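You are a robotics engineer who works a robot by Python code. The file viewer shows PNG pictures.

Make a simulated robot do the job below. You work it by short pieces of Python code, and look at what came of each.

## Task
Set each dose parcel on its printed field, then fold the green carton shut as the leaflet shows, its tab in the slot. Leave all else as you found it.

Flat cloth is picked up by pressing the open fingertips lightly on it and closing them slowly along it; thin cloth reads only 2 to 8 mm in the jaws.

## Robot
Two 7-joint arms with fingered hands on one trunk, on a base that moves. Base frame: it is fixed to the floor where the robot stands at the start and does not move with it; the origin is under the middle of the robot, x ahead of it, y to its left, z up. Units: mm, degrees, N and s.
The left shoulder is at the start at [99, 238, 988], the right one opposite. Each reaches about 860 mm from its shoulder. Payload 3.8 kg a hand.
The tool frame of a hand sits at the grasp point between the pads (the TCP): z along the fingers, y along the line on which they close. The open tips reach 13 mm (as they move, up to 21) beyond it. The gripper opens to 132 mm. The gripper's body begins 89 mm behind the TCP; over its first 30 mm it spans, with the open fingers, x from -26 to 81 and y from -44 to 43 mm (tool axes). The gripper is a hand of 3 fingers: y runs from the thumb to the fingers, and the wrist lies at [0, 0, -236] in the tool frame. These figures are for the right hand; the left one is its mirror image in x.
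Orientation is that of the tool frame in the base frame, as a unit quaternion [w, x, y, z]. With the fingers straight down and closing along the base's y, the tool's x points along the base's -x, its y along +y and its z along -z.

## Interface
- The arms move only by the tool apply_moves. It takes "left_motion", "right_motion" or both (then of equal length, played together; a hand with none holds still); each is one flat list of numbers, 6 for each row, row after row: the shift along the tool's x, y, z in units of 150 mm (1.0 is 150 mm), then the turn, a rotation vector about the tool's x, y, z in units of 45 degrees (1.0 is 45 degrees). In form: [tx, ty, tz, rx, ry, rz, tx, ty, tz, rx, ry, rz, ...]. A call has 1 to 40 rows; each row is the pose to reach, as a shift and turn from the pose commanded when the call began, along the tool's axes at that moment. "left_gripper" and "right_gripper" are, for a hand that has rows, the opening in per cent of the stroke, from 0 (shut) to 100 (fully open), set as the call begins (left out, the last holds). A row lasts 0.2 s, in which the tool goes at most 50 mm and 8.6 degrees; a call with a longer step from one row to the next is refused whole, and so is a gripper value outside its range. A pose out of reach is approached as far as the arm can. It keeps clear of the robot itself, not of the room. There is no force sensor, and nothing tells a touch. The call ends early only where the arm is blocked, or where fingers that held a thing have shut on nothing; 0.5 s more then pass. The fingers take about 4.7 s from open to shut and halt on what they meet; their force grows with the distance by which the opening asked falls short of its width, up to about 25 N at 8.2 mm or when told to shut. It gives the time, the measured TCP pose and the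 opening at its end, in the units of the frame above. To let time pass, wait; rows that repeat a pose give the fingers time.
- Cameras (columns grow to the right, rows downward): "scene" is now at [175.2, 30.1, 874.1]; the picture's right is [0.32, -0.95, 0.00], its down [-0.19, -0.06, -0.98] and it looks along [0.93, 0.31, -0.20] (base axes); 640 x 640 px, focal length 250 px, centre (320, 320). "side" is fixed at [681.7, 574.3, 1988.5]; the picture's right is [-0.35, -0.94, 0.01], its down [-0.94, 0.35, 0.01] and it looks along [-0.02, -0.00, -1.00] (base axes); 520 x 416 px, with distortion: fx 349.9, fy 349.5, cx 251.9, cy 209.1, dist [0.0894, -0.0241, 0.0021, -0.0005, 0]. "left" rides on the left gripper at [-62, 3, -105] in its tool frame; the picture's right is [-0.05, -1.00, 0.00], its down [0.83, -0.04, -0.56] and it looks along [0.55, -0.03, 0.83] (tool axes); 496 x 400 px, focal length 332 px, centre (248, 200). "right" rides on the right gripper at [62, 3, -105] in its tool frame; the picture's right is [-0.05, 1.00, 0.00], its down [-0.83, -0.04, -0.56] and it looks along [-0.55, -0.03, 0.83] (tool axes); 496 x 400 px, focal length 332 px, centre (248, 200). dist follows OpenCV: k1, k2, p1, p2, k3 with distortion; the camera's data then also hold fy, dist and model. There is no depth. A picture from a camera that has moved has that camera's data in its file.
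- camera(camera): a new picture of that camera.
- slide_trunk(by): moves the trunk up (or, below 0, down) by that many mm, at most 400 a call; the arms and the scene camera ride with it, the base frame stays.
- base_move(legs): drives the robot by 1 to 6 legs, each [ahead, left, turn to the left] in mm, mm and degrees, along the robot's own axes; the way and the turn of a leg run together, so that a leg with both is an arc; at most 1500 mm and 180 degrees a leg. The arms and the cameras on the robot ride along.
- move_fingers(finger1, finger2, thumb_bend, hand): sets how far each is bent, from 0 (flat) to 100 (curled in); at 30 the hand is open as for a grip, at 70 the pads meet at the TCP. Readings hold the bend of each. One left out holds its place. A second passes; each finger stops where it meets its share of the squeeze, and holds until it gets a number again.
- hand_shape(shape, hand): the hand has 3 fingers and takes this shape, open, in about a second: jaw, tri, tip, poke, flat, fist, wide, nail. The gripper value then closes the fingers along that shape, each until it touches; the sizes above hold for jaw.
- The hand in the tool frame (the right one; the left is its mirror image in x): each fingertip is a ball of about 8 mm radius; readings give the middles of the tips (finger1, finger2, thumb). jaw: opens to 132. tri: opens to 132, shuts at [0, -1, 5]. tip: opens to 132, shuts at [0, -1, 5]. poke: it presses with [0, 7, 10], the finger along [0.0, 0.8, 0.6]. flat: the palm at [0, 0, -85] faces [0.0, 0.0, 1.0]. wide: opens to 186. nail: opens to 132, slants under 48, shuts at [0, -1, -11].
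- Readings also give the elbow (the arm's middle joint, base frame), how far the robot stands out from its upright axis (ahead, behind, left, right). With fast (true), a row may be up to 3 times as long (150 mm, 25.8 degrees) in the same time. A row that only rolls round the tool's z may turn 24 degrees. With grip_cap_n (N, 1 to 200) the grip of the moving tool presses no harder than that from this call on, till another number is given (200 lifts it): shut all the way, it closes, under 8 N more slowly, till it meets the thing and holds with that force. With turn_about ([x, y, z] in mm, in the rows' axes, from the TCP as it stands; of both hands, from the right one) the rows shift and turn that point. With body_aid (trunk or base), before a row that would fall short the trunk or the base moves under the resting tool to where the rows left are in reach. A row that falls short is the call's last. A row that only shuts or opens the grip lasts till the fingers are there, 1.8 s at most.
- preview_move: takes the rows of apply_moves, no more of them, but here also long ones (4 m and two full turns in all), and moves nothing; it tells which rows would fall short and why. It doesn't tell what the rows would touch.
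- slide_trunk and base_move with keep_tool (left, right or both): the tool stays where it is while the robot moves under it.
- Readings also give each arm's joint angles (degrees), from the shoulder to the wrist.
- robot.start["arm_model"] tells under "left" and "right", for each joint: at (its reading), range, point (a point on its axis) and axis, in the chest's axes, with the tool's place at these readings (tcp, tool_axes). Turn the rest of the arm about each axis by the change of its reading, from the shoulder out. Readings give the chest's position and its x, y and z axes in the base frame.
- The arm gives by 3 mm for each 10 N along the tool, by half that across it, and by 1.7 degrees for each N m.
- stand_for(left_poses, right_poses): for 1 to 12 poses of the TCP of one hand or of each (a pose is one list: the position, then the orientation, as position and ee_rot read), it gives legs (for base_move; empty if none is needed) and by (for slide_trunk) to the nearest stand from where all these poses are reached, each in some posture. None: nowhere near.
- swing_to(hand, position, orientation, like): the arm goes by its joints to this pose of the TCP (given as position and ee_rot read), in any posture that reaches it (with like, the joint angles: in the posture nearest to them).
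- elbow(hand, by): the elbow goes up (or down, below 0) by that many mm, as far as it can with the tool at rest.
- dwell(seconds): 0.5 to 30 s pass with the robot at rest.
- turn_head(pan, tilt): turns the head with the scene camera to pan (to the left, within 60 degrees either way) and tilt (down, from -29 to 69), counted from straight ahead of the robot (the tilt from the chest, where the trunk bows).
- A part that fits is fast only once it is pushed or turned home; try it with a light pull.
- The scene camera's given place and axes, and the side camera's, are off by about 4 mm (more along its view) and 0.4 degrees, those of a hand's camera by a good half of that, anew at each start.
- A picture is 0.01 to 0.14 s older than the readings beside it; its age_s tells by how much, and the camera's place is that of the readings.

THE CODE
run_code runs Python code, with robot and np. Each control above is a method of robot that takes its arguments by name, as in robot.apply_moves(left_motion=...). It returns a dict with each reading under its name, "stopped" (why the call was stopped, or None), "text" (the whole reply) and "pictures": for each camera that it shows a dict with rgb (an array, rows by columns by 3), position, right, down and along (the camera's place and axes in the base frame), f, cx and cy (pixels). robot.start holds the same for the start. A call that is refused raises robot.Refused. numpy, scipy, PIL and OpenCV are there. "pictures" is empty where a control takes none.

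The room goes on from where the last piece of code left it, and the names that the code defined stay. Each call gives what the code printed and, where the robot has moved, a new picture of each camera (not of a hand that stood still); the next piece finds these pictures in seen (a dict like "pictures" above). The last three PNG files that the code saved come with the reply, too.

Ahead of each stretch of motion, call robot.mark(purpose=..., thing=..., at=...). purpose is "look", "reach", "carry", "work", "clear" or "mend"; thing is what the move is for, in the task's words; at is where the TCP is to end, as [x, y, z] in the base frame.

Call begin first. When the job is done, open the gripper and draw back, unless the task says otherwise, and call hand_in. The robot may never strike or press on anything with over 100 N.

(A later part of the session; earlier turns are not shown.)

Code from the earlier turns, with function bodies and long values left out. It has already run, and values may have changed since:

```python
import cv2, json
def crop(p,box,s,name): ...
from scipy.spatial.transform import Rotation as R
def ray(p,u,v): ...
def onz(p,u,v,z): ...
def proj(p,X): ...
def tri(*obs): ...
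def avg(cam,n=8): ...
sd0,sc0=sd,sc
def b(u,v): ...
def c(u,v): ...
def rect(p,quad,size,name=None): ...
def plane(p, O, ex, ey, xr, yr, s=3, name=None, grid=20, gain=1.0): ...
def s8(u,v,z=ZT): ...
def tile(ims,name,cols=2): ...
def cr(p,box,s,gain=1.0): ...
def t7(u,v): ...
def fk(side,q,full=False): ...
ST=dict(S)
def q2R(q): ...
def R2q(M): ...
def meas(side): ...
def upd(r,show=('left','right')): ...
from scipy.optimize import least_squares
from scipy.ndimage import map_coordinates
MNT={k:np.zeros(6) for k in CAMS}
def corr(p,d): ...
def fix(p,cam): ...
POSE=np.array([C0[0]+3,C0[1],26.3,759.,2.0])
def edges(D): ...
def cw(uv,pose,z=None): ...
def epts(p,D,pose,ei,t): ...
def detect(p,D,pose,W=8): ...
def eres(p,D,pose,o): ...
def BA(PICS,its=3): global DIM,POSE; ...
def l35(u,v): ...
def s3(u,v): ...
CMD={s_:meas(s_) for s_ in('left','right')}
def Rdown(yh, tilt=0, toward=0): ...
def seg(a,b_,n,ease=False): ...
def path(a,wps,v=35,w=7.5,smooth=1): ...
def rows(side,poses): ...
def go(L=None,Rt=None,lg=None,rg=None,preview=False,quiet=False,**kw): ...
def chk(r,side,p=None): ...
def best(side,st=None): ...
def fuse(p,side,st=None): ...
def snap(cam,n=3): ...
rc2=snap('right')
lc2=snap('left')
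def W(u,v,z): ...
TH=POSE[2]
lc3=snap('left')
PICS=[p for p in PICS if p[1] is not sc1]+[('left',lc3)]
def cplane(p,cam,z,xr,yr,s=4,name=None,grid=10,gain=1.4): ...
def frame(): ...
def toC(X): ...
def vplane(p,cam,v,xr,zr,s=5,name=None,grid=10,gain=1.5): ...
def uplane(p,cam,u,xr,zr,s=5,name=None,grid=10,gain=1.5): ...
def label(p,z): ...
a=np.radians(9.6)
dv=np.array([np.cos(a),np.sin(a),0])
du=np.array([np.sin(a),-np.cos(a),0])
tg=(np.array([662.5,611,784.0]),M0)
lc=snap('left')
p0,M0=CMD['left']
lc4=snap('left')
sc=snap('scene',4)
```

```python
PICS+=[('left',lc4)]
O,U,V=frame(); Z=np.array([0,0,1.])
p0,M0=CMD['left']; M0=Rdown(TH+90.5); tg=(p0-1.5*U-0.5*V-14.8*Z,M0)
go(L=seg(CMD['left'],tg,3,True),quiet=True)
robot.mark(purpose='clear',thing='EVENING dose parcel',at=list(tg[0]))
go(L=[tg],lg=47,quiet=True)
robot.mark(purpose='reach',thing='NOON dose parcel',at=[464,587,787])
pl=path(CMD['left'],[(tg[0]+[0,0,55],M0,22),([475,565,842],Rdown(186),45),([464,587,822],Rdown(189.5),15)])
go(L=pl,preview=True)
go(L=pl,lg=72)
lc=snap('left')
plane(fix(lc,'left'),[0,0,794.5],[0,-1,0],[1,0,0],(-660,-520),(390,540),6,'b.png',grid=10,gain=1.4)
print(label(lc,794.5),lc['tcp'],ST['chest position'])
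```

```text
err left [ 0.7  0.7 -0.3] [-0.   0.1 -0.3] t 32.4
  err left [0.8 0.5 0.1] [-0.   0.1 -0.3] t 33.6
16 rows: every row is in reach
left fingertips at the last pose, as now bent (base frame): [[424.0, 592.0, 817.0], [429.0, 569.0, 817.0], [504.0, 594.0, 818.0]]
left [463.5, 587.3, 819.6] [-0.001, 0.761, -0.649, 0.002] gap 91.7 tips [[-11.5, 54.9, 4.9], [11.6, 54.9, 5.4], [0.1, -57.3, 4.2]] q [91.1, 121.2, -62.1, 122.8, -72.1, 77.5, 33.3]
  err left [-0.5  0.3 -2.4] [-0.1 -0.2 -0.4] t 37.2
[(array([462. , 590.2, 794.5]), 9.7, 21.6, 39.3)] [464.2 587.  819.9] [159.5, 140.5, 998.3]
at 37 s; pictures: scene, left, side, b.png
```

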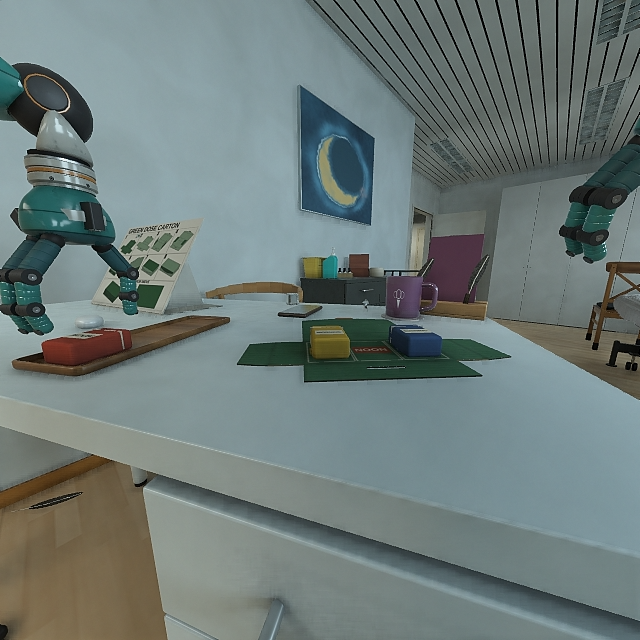

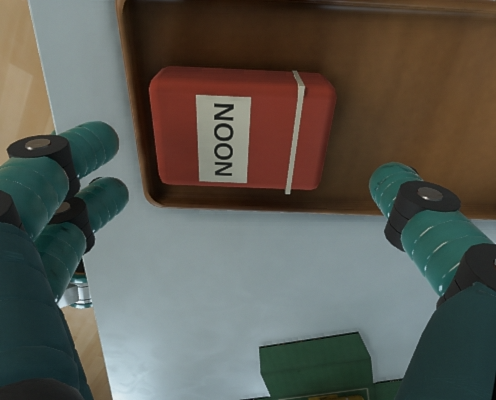

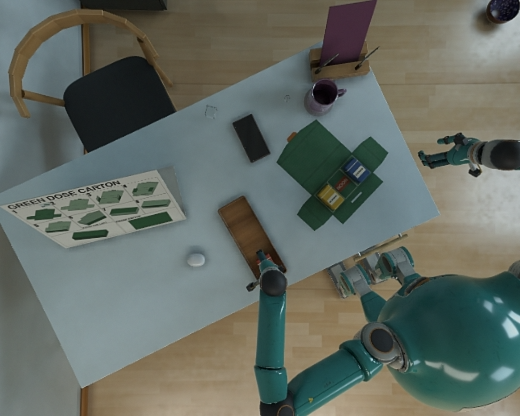

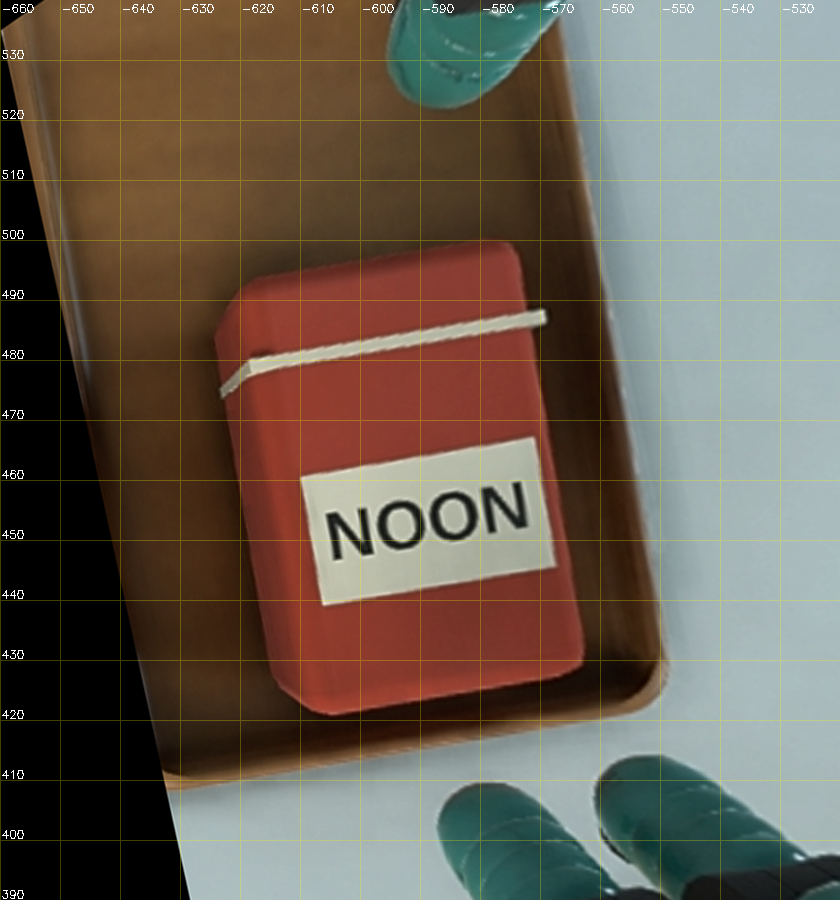

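```python
lc5=lc
p0,M0=CMD['left']; M0=Rdown(189.9); tg=(p0+[-2.5,2.5,-33.5],M0)
go(L=seg(CMD['left'],tg,3,True),quiet=True)
go(L=[tg],lg=45,grip_cap_n=13)
lc=snap('left'); print(label(lc,794.5),lc['tcp'])
assert 66<ST['left_finger_gap']<80
robot.mark(purpose='carry',thing='NOON dose parcel',at=list(W(0,0,783)))
p0=tg[0]
rr=go(L=path(CMD['left'],[(p0+[0,0,10],M0,10),(p0+[4,-8,50],M0,20),(W(-8,0,838),Rdown(TH+180.3),40),(W(0,0,802),Rdown(TH+180.3),14)]))
lc6=snap('left'); zt=794.5+lc6['tcp'][2]-lc['tcp'][2]; print(ST['chest position'],[(toC(a[0]),a[1:]) for a in label(lc6,zt)],toC(lc6['tcp']))
sc=snap('scene',4)
tile([cplane(lc6,'left',POSE[3],(-75,75),(-100,70)),vplane(sc,'scene',-36,(-65,65),(-20,90))],'a.png')
```

```text
err left [ 0.9 -0.1 -1.6] [-0.1 -0.1 -0.2] t 38.1
left [462.5, 589.5, 787.4] [-0.001, 0.764, -0.645, 0.002] gap 73.7 tips [[-11.9, 43.5, 4.8], [11.5, 44.3, 5.2], [-0.1, -45.4, 5.2]] q [87.9, 120.6, -65.0, 123.9, -75.2, 71.9, 34.2]
  err left [ 1.   0.  -1.1] [-0.1 -0.2 -0.2] t 39.4
[(array([463.9, 589.7, 794.5]), 9.7, 21.6, 39.3)] [461.9 589.  788.2]
left [637.6, 242.5, 802.4] [0.002, 0.853, -0.523, 0.0] gap 72.8 tips [[-11.9, 43.5, 4.8], [11.5, 44.3, 5.2], [-0.3, -45.9, 3.9]] q [113.5, 49.7, -64.9, 94.2, -90.1, 97.3, 93.2]
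  err left [ 0.1 -1.5  0.4] [-0.2  0.1 -0.1] t 43.2
[159.7, 140.5, 998.2] [(array([  0.5,   1.4, 808. ]), (26.9, 21.8, 39.6))] [  0.5  -0.7 801.7]
at 43 s; pictures: scene, left, side, a.png
```

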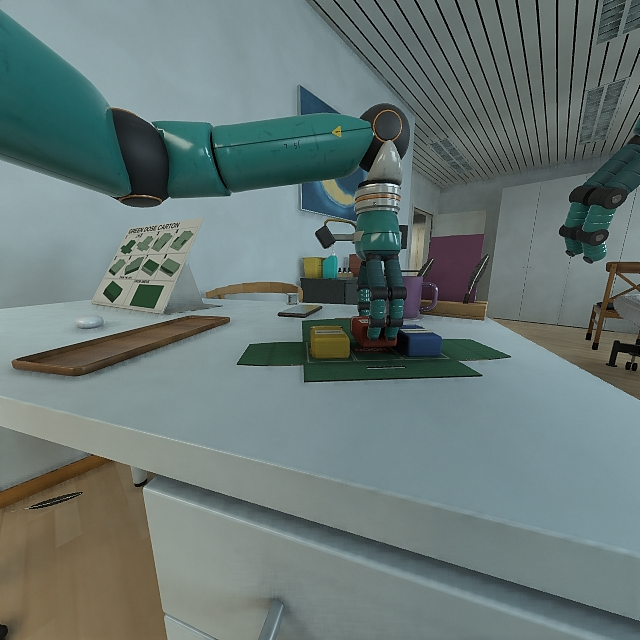

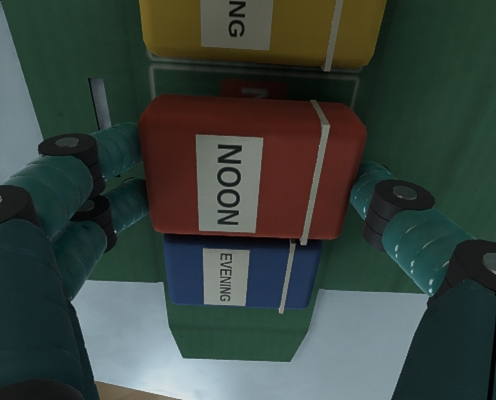

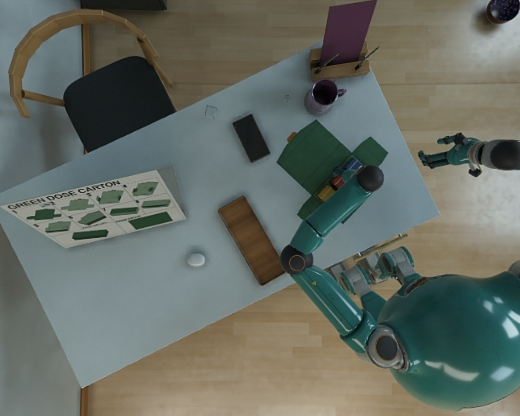

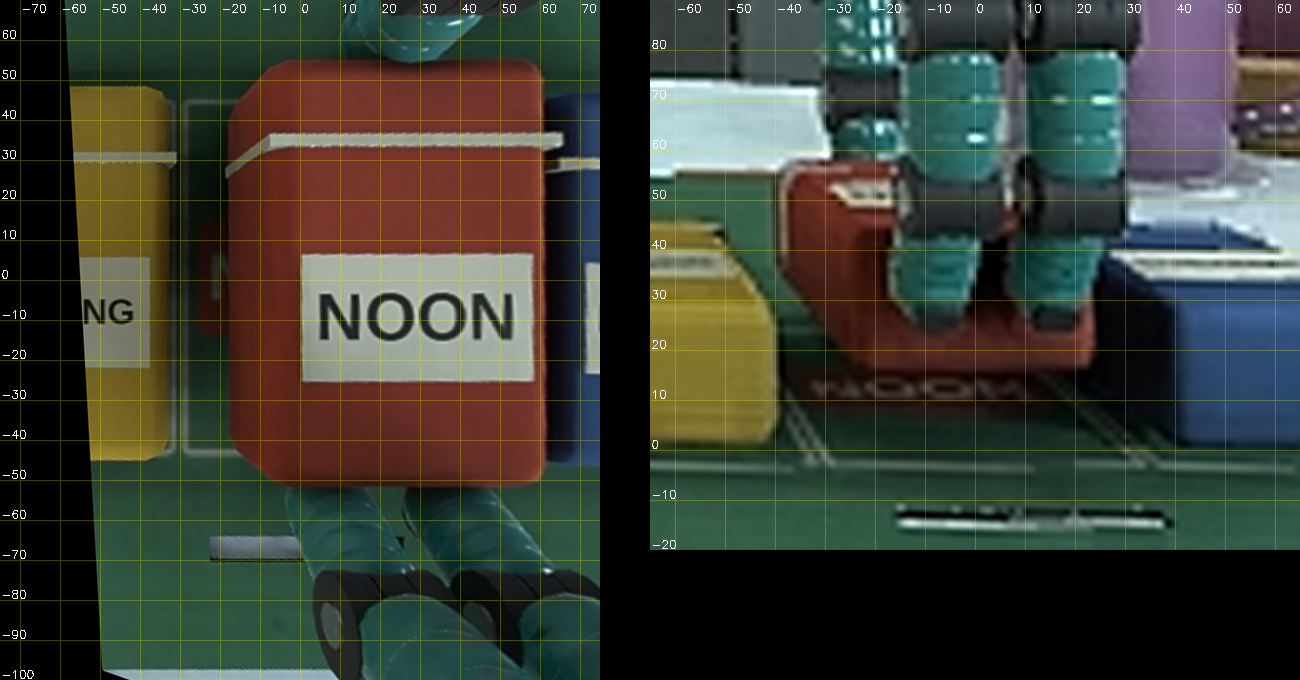

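```python
PICS+=[('left',lc5),('left',lc6)]
p0,M0=CMD['left']; tg=(p0-0.7*V-15.3*Z,M0)
go(L=seg(CMD['left'],tg,3,True),quiet=True)
robot.mark(purpose='clear',thing='NOON dose parcel',at=list(W(0,90,835)))
go(L=[tg],lg=68,quiet=True)
go(L=path(CMD['left'],[(tg[0]+[0,0,40],M0,20),(W(0,110,830),M0,35)]),quiet=True)
robot.mark(purpose='reach',thing='carton tab',at=list(W(0,258,780)))
upd(robot.hand_shape(shape='poke',hand='left'),('left',)); print(ST['left_bend'])
lc7=snap('left'); sc=snap('scene',4); PICS+=[('left',lc7)]; BA(PICS)
crop(lc7,(0,60,496,400),2.6,'a.png')
```

```text
err left [ 0.6 -0.  -0.7] [-0.3  0.  -0.1] t 44.1
  err left [ 0.5 -0.1 -0.6] [-0.3  0.  -0.1] t 45.3
  err left [-0.5  1.8 -2.7] [-0.3  0.2 -0.1] t 47.0
left [735.0, 295.2, 827.4] [0.002, 0.853, -0.523, 0.001] gap 0.0 tips [[-11.6, 14.8, -18.5], [11.0, 14.9, -18.4], [-0.2, 25.1, -15.1]] q [118.3, 45.7, -65.3, 66.1, -91.8, 99.3, 70.3]
[73.0, 73.0, 100.0]
n [226, 206, 16, 67, 27, 145, 218, 35, 44, 36, 47, 70, 41] rms [0.04, 0.12, 0.11, 0.07, 0.12, 0.06, 0.12, 0.13, 0.59, 0.15, 0.12, 0.11, 0.12]
DIM [101.62  50.09  98.73 146.23 186.3   42.24 219.82 235.75  34.1 ] POSE [638.15 244.08  26.79 761.25   1.93] +- [0.38 0.38 0.07 1.27 0.23]
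{'side': array([-0.14, -0.49, -0.17,  0.04, -0.05, -0.35]), 'scene': array([-1.39, -3.68,  0.81,  0.14, -0.2 , -0.12]), 'left': array([-0.76,  0.46, -2.07,  0.09,  0.04, -0.06]), 'right': array([ 2.42, -0.02,  0.81, -0.  ,  0.06, -0.08])} [-0.04 -0.06  0.02 -0.17]
[[-0.01 -0.02 -0.    0.   -0.   -0.02]
 [-0.18 -0.21  0.02 -0.01 -0.02 -0.01]
 [ 0.42  0.17 -0.31  0.    0.01  0.06]
 [-0.7  -0.29 -0.18 -0.   -0.08  0.01]
 [-0.93 -0.45 -0.45  0.01 -0.02 -0.06]
 [ 1.55  0.73  0.52 -0.05  0.13 -0.  ]
 [ 0.13  0.07 -0.02  0.02  0.   -0.  ]
 [-0.5  -0.44 -0.31  0.05 -0.04 -0.03]
 [ 0.14  0.11  0.68  0.01  0.01  0.01]
 [ 0.36  0.14  0.31 -0.03  0.03 -0.03]
 [ 0.07  0.95  0.22 -0.02 -0.02  0.02]
 [ 0.07 -0.76 -0.09  0.05  0.01  0.  ]
 [-0.23 -0.1  -0.44 -0.   -0.01 -0.02]]
at 49 s; pictures: scene, left, side, a.png
```

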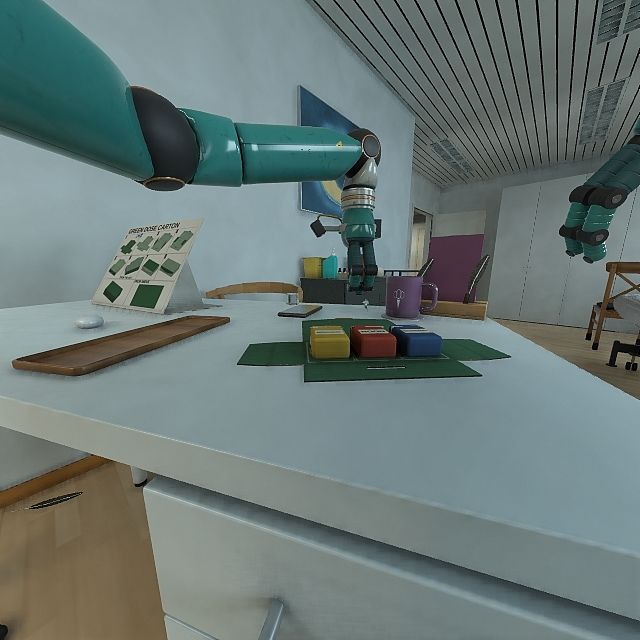

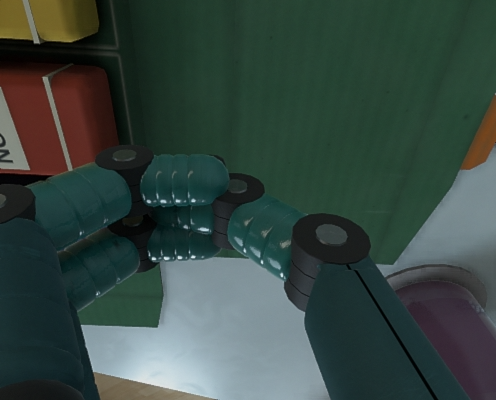

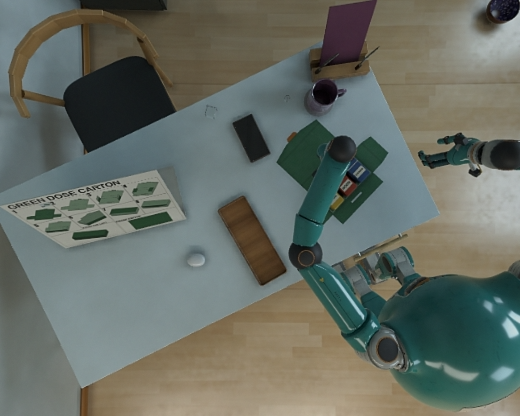

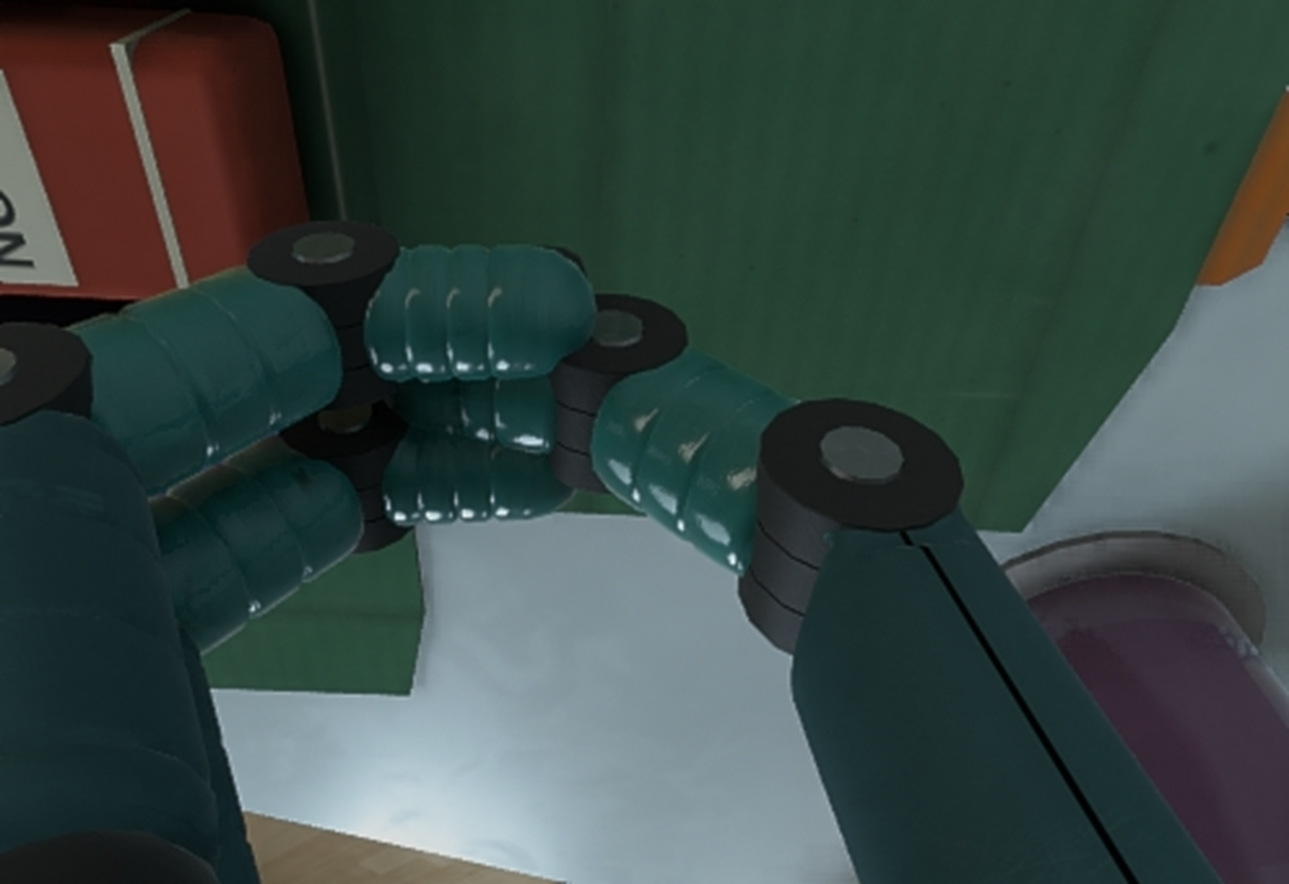

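```python
import time
time.sleep(2)
go(L=[CMD['left']],preview=True)
lc=snap('left'); print(np.abs(lc['rgb'].astype(int)-lc7['rgb']).mean())
def toolcam(p,side):
    q=fix(p,side); M=p['M']; q['position']=M.T@(q['position']-p['tcp'])
    for k in('right','down','along'): q[k]=M.T@q[k]
    return q
def onx(q,u,v,x):
    o,d=ray(q,u,v); return o+d*(x-o[0])/d[0]
q=toolcam(lc7,'left')
print('tips',proj(q,lc7['tips']))
for nm,u,v,x in(('f DIP',323,247,-21.5),('t DIP',617,327,-9.8),('t PIP',861,452,-10.8),('f PIP',-25,363,-22.5)): print(nm,onx(q,u/2.6,60+v/2.6,x))
for pp,pts in((lc6,[(68,144),(-8,203),(405,192),(502,262)]),(lc3,[(103,141),(12,197),(370,189),(475,255)])):
    q=toolcam(pp,'left'); print(pp['tips'].tolist(),[onx(q,*a,x) for a,x in zip(pts,(-21.5,-22.5,-9.8,-10.8))])
```

```text
1 rows: every row is in reach
left fingertips at the last pose, as now bent (base frame): [[717.0, 297.0, 849.0], [728.0, 276.0, 847.0], [713.0, 282.0, 844.0]]
0.7521370967741936
tips [[203.3 178. ]
 [204.5 235. ]
 [174.1 201.3]]
f DIP [-21.5  35.2 -25.1]
t DIP [ -9.8   4.3 -19.2]
t PIP [-10.8 -19.8 -42.1]
f PIP [-22.5  54.6 -50. ]
[[-11.9, 43.5, 4.8], [11.5, 44.3, 5.2], [-0.3, -45.9, 3.9]] [array([-21.5,  52.1, -20.5]), array([-22.5,  53.2, -51.5]), array([ -9.8, -48.4, -18.8]), array([-10.8, -58.6, -50.2])]
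[[-12.5, 31.3, 5.3], [11.3, 30.9, 5.0], [-0.7, -31.9, 3.7]] [array([-21.5,  43.3, -17.5]), array([-22.5,  50.4, -49.2]), array([ -9.8, -37.8, -17.8]), array([-10.8, -53.6, -48. ])]
at 49 s; pictures: scene, side
```

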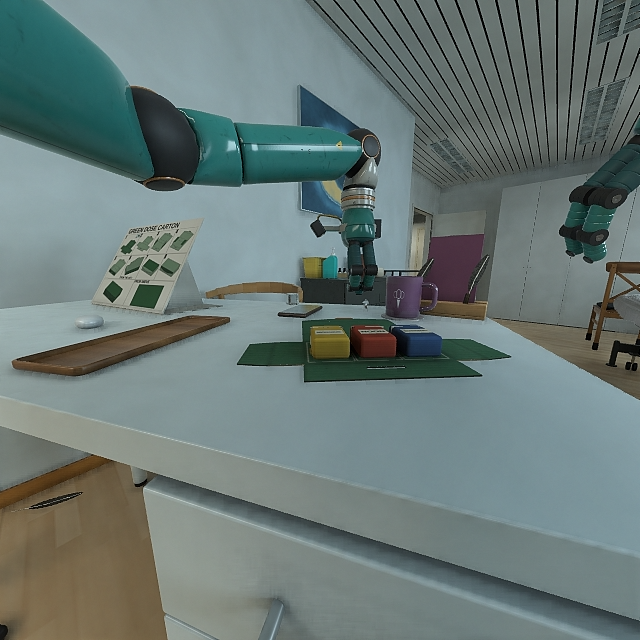

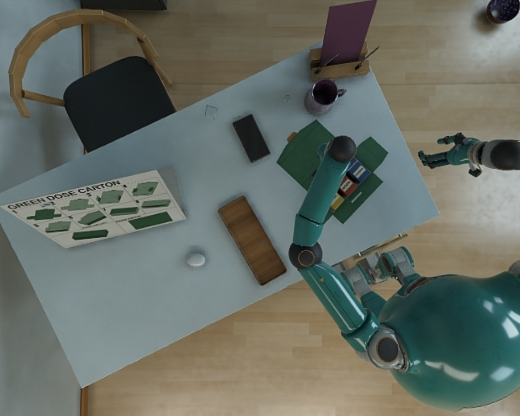

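```python
O,U,V=frame(); TH=POSE[2]
upd(robot.move_fingers(finger1=100,finger2=100,hand='left'),('left',)); print(ST['left_bend'])
robot.mark(purpose='reach',thing='carton lid flap',at=list(W(60,212,772)))
upd(robot.hand_shape(shape='nail',hand='right'),('right',)); print(ST['right_bend'])
lc=snap('left'); rc=snap('right')
tile([cr(lc,(0,60,496,400),2,1.3),cr(rc,(0,60,496,400),2)],'a.png',1)
```

```text
left [735.0, 295.1, 827.4] [0.002, 0.853, -0.523, 0.001] gap 1.8 tips [[-11.5, 8.4, -13.3], [12.0, 7.7, -14.1], [-0.3, 19.1, -9.7]] q [118.3, 45.7, -65.3, 66.1, -91.8, 99.3, 70.3]
[75.0, 75.0, 100.0]
right [648.7, -10.9, 901.5] [0.163, -0.168, 0.97, 0.06] gap 131.0 tips [[11.5, 72.3, 6.4], [-11.4, 71.0, 5.0], [-0.3, -74.0, 3.3]] q [111.5, 78.1, -53.7, 115.6, 91.6, -87.9, -41.1]
[31.0, 31.0, 32.0]
at 51 s; pictures: scene, right, side, a.png
```

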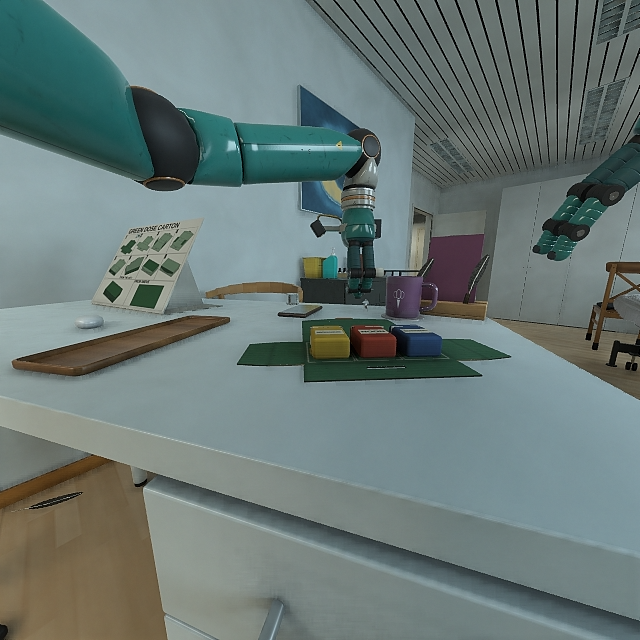

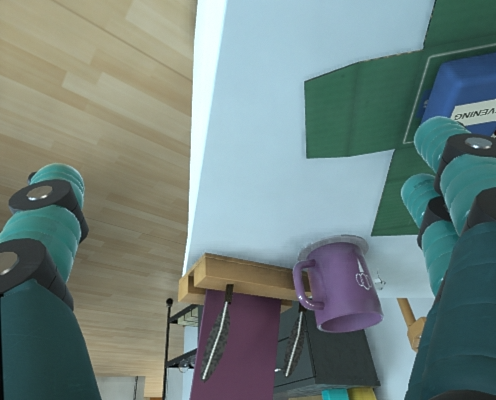

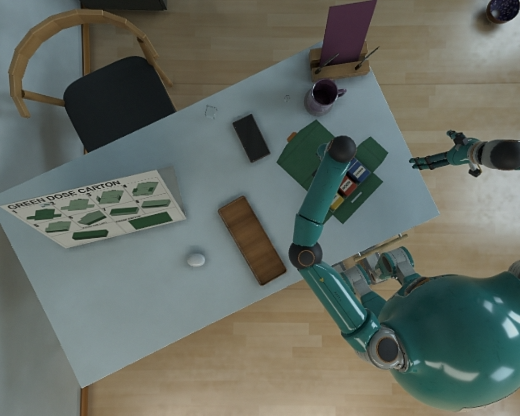

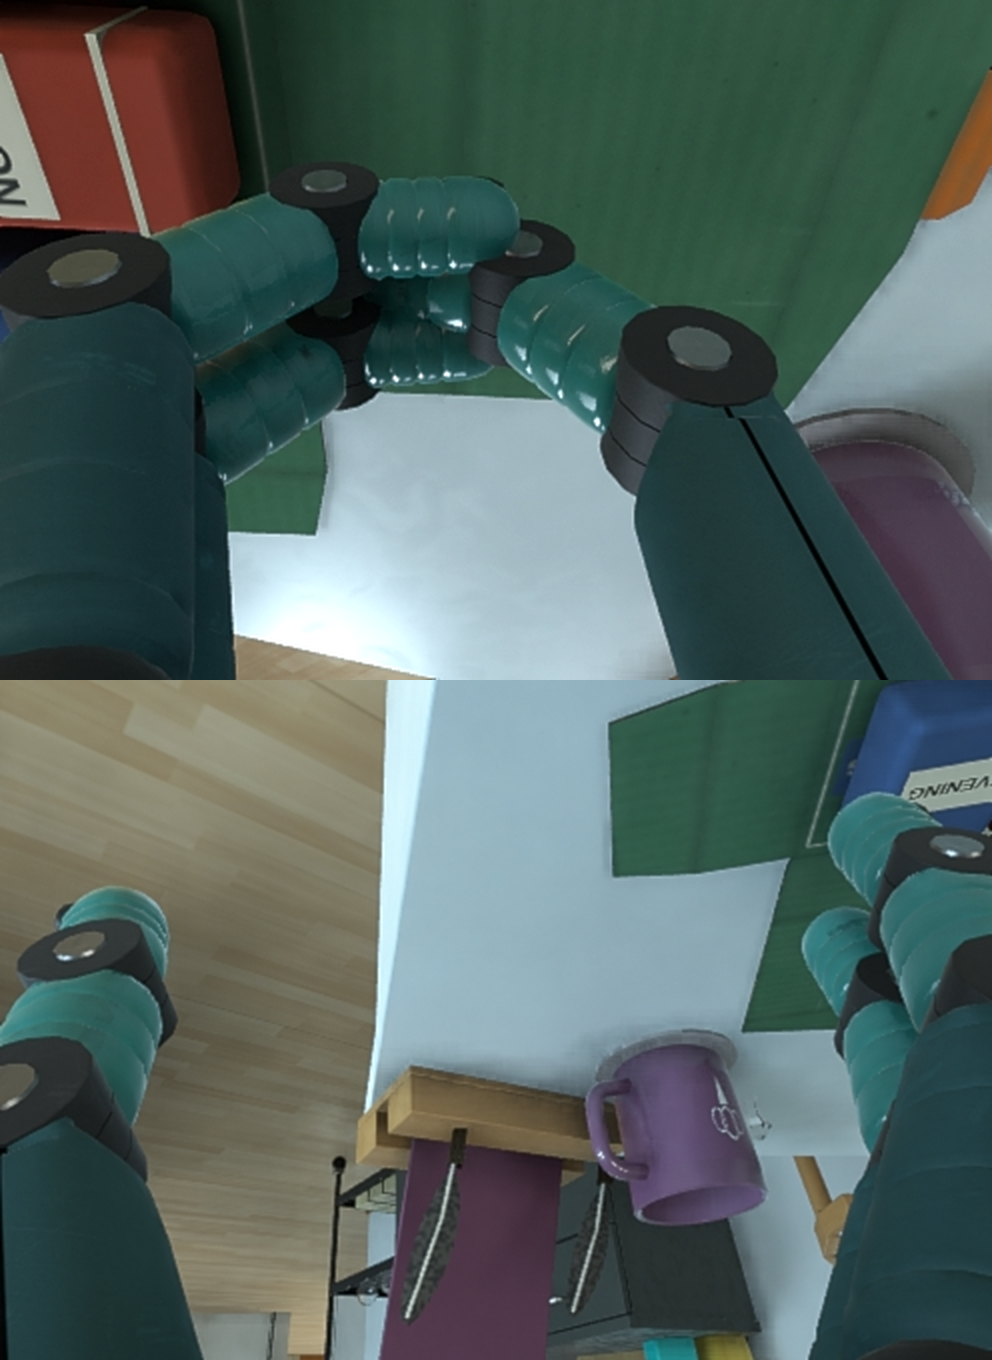

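```python
robot.mark(purpose='mend',thing='left hand shape for the carton tab',at=list(CMD['left'][0]))
upd(robot.move_fingers(thumb_bend=55,hand='left'),('left',)); print(ST['left_bend'])
upd(robot.move_fingers(finger1=100,finger2=100,hand='left'),('left',)); print(ST['left_bend'])
lcA=snap('left')
if min(ST['left_bend'][:2])>92:
    upd(robot.move_fingers(thumb_bend=100,hand='left'),('left',)); print(ST['left_bend'])
lc=snap('left')
tile([cr(lcA,(0,60,496,400),2,1.3),cr(lc,(0,60,496,400),2,1.3)],'a.png',1)
```

```text
left [735.0, 295.1, 827.4] [0.002, 0.853, -0.523, 0.001] gap 1.6 tips [[-12.5, -6.2, -14.1], [11.7, -5.2, -15.0], [0.6, 4.9, -9.7]] q [118.3, 45.7, -65.3, 66.1, -91.8, 99.3, 70.3]
[81.0, 81.0, 76.0]
left [735.0, 295.1, 827.4] [0.002, 0.853, -0.523, 0.001] gap 1.1 tips [[-12.2, -13.9, -15.9], [11.4, -12.6, -16.6], [-1.0, -2.8, -11.4]] q [118.3, 45.7, -65.3, 66.1, -91.8, 99.3, 70.3]
[84.0, 84.0, 84.0]
at 53 s; pictures: scene, side, a.png
```

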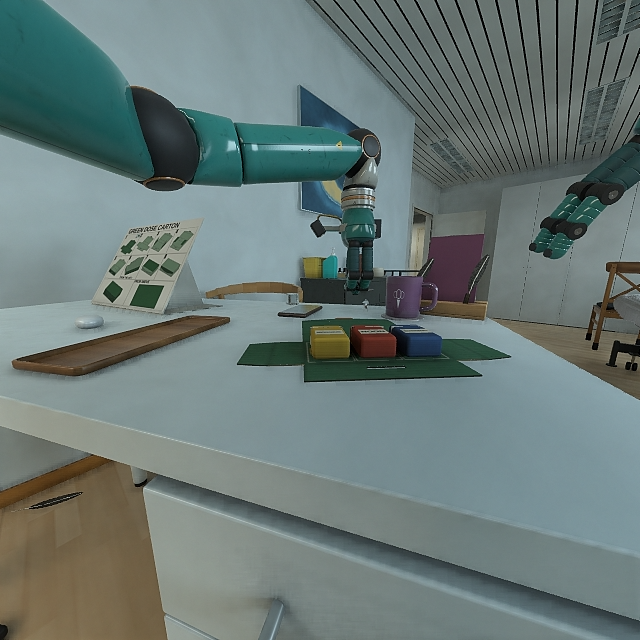

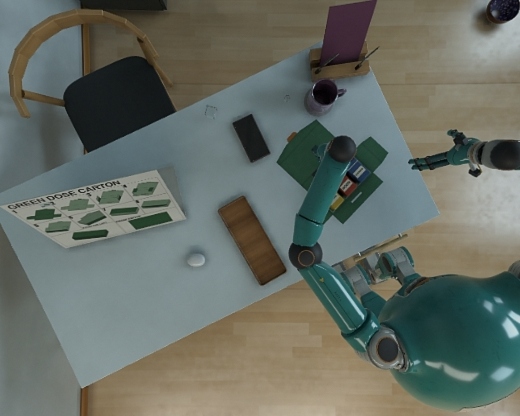

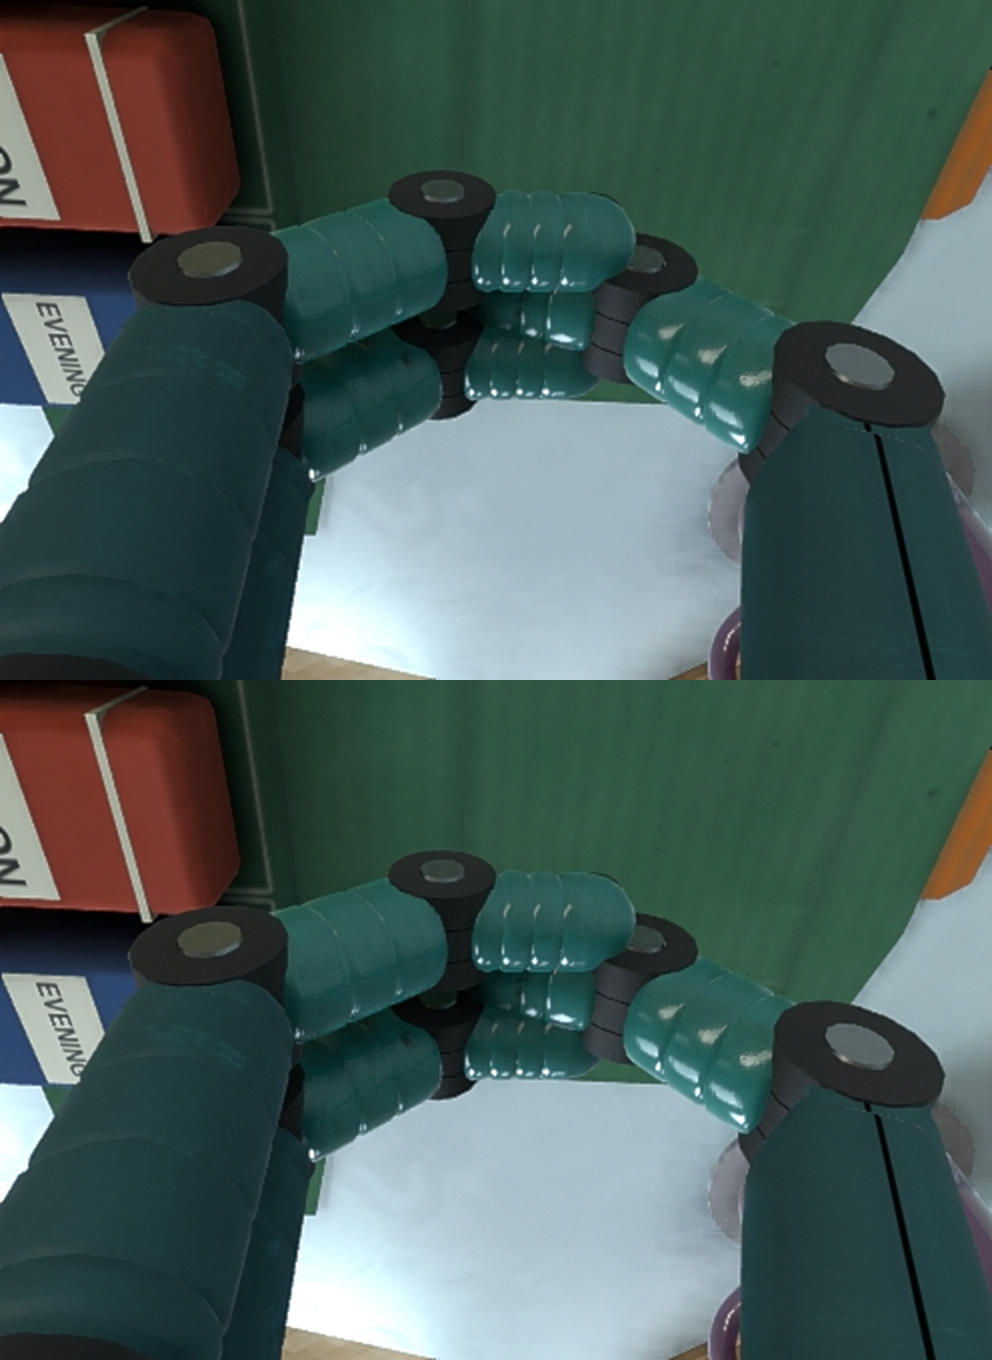

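```python
upd(robot.hand_shape(shape='nail',hand='left')); print(ST['left_bend'])
```

```text
left [735.0, 295.1, 827.4] [0.002, 0.853, -0.523, 0.001] gap 131.5 tips [[-12.0, 68.2, 7.0], [11.8, 72.7, 6.0], [-0.4, -72.8, 5.8]] q [118.3, 45.7, -65.3, 66.1, -91.8, 99.3, 70.3]
right [648.7, -10.9, 901.5] [0.163, -0.168, 0.97, 0.06] gap 130.7 tips [[12.1, 73.5, 4.9], [-12.6, 74.6, 5.3], [-0.2, -74.8, 4.3]] q [111.5, 78.1, -53.7, 115.6, 91.6, -87.9, -41.0]
[34.0, 31.0, 29.0]
at 54 s; pictures: scene, left, side
```

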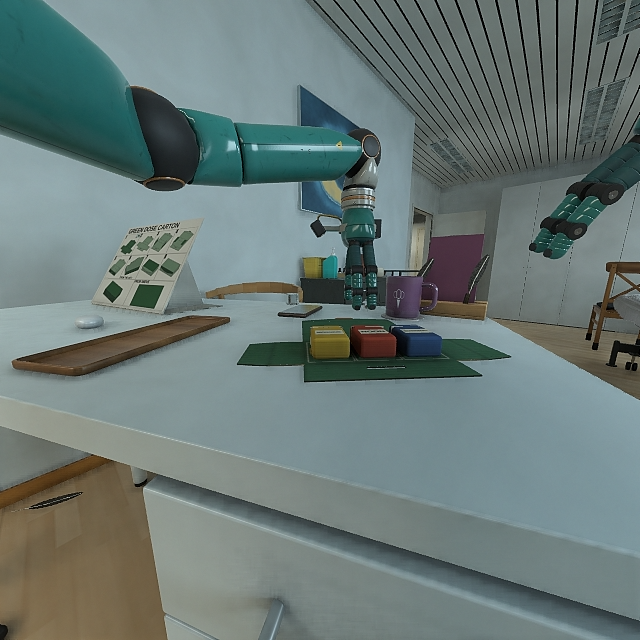

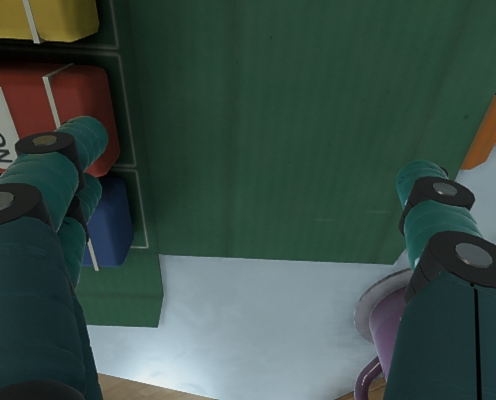

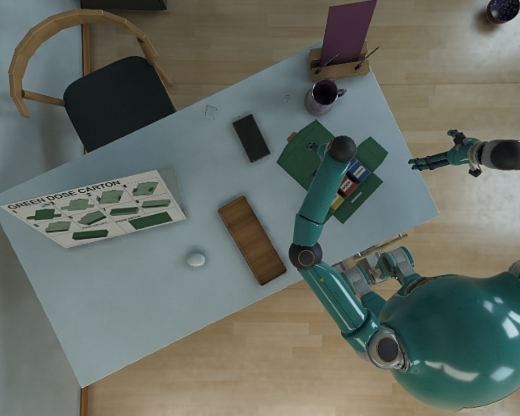

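```python
print(CMD['left'][0],best('left')[0],CMD['right'][0],best('right')[0])
CMD['left']=(0.7*best('left')[0]+0.3*CMD['left'][0],best('left')[1]); CMD['right']=best('right')
M0=Rdown(TH+180)
a0=W(0,140,771.8)
robot.mark(purpose='reach',thing='green carton',at=list(a0))
go(L=path(CMD['left'],[(W(0,140,790),M0,20),(a0,M0,8)]))
robot.mark(purpose='work',thing='green carton',at=list(a0+[-45,0,0]))
print(best('left')[0])
go(L=seg(CMD['left'],(a0+[-45,0,0],M0),6,True))
print(best('left')[0])
lc=snap('left'); sd=snap('side',4); sc=snap('scene',4)
cplane(sd,'side',POSE[3],(-240,200),(-160,300),2.4,'a.png',20)
```

```text
[735.7 293.6 830. ] [735.  295.2 828.3] [649.4 -10.3 901.3] [649.1 -10.6 901.3]
left [763.0, 308.6, 773.1] [-0.003, 0.853, -0.522, -0.001] gap 131.1 tips [[-12.4, 73.5, 5.4], [12.2, 74.4, 4.9], [0.0, -75.6, 3.7]] q [115.0, 41.6, -67.6, 56.4, -95.1, 93.8, 63.4]
  err left [-0.1  1.4  1.3] [ 0.4 -0.1  0.3] t 55.8
[762.9 308.4 772.7]
left [717.7, 306.7, 774.0] [-0.004, 0.852, -0.523, -0.001] gap 131.0 tips [[-12.4, 73.5, 5.4], [12.2, 74.4, 4.9], [0.0, -75.6, 3.7]] q [112.0, 48.9, -66.4, 74.4, -94.0, 94.5, 73.6]
  err left [-0.4 -0.5  2.2] [ 0.5 -0.1  0.1] t 57.3
[717.9 306.9 773.8]
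at 57 s; pictures: scene, left, side, a.png
```

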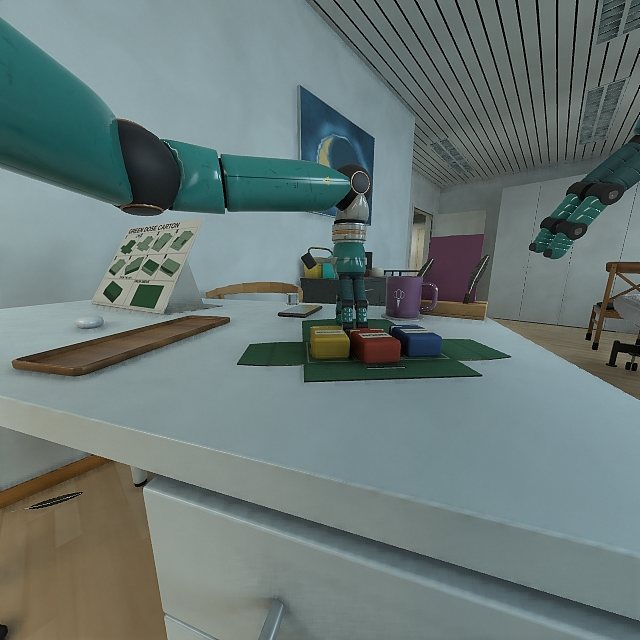

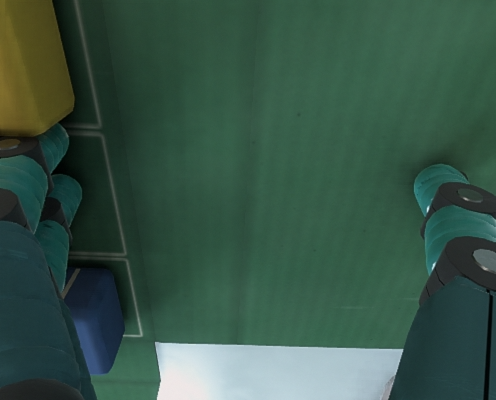

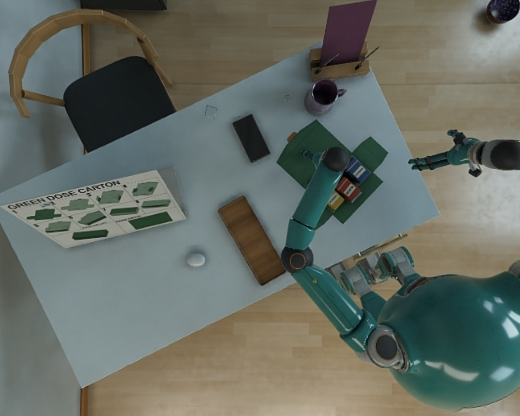

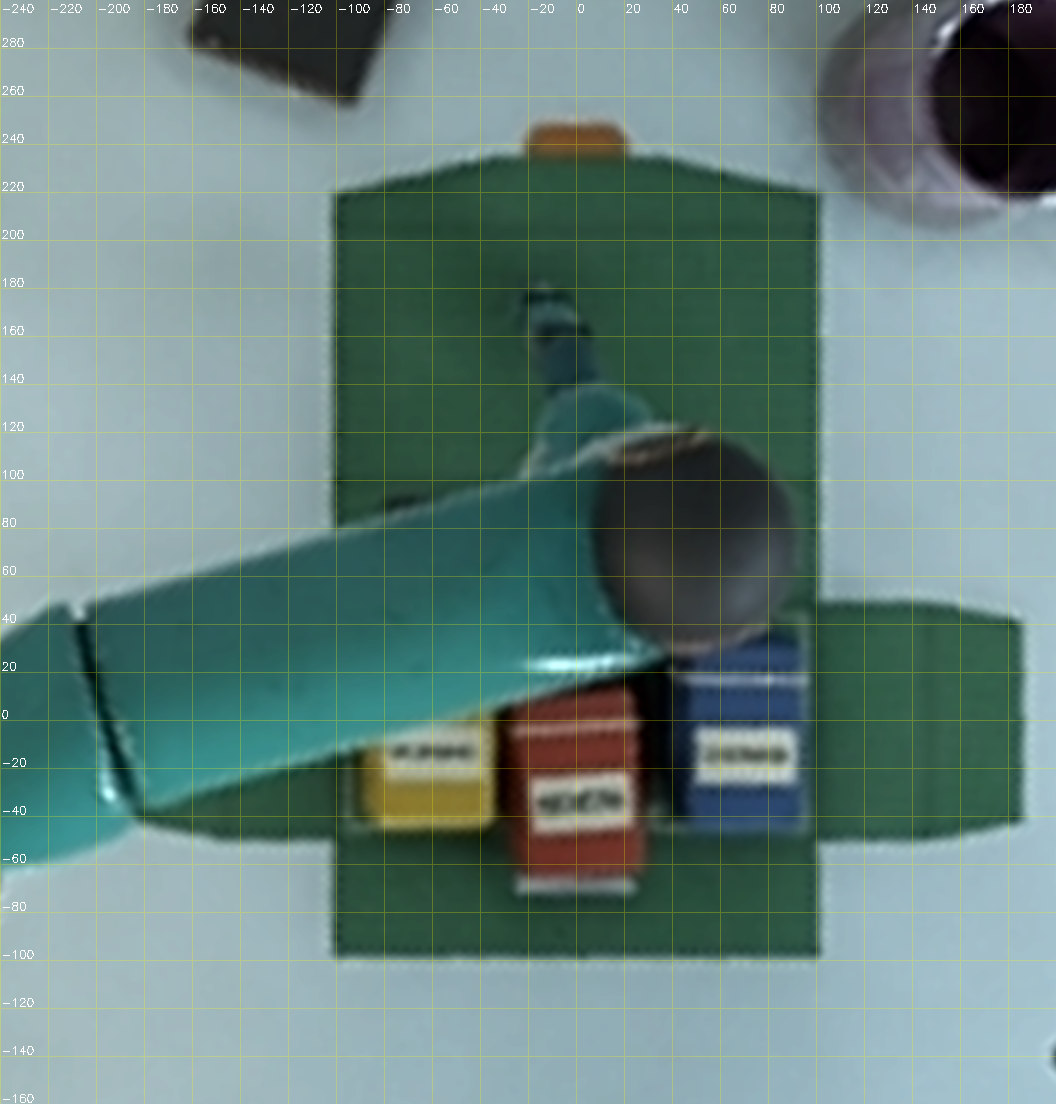

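```python
lc8=lc
def tipobs(p,side,k,slant):
    q=toolcam(p,side); c_=p['tips'][k].copy(); c_[0]=np.round(c_[0]/12)*12
    sg=-1 if k<2 else 1; ax=np.array([0,sg*np.sin(np.radians(slant)),np.cos(np.radians(slant))])
    d=c_-q['position']; d/=np.linalg.norm(d); e1=ax-d*(ax@d); e1/=np.linalg.norm(e1); e2=np.cross(d,e1)
    img=p['rgb'].astype(float); out=[]
    for a in np.radians(np.arange(-80,81,10)):
        e=np.cos(a)*e1+np.sin(a)*e2; rs=np.arange(5,11.5,0.1); pp=proj(q,c_+rs[:,None]*e)
        col=np.stack([map_coordinates(img[...,i],[pp[:,1]-.5,pp[:,0]-.5],order=1) for i in range(3)],1)
        g=np.linalg.norm(np.gradient(col,axis=0),axis=1); g=np.convolve(g,np.ones(5)/5,'same'); j=np.argmax(g[3:-3])+3
        if g[j]>3: out.append(pp[j])
    return c_,np.array(out)
TP={'left':[(PICS[2][1],(0,-12)),(lc2,(22,8)),(lc5,(14,2)),(lc8,(0,-12)),(PICS[4][1],(0,-12))],'right':[(PICS[3][1],(0,-12)),(PICS[5][1],(0,-12)),(rc2,(27,14))]}
ims=[];TO={}
for s_ in TP:
    TO[s_]=[]
    for p,sl in TP[s_]:
        for k in range(3):
            c_,o=tipobs(p,s_,k,sl[k//2]); TO[s_].append((p,c_,o))
            if k!=1 and len(o):
                u,v=proj(toolcam(p,s_),c_)[0].astype(int); im=np.array(cr(p,(u-35,v-35,u+35,v+35),4,1.3))
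                for x,y in o: cv2.circle(im,(int((x-u+35)*4),int((y-v+35)*4)),2,(255,0,0),-1)
                ims.append(im)
tile(ims,'a.png',4)
def nomcam(side):
    sg=-1 if side=='left' else 1
    Ms=[np.stack([p['M'].T@p[k] for k in('right','down','along')],1) for c_,p in PICS if c_==side]; A=R.from_matrix(Ms).mean().as_matrix()
    return dict(position=np.array([62.*sg,3,-104.7]),right=A[:,0],down=A[:,1],along=A[:,2],f=331.6,cx=248,cy=200)
def tres(side,m,rad):
    q=corr(nomcam(side),m); r_=[]
    for p,c_,o in TO[side]:
        for u,v in o:
            o_,d=ray(q,u,v); r_.append(np.linalg.norm(np.cross(c_-o_,d))-rad[int(abs(c_[0])<1)])
    return np.array(r_)
for s_ in TO:
    s=least_squares(lambda x:np.r_[tres(s_,np.r_[x[:3],MNT[s_][3:]],x[3:5])],[0,0,0,8,8],loss='soft_l1',f_scale=0.3)
    print(s_,s.x.round(2).tolist(),np.median(abs(s.fun)),MNT[s_])
```

```text
left [-0.22, -0.37, -1.6, 7.55, 8.64] 0.39861452972997213 [-0.8  0.5 -2.1  0.1  0.  -0.1]
right [0.68, -0.38, -0.59, 7.5, 8.31] 0.3480558994992009 [ 2.4 -0.   0.8 -0.   0.1 -0.1]
at 57 s; pictures: a.png
```

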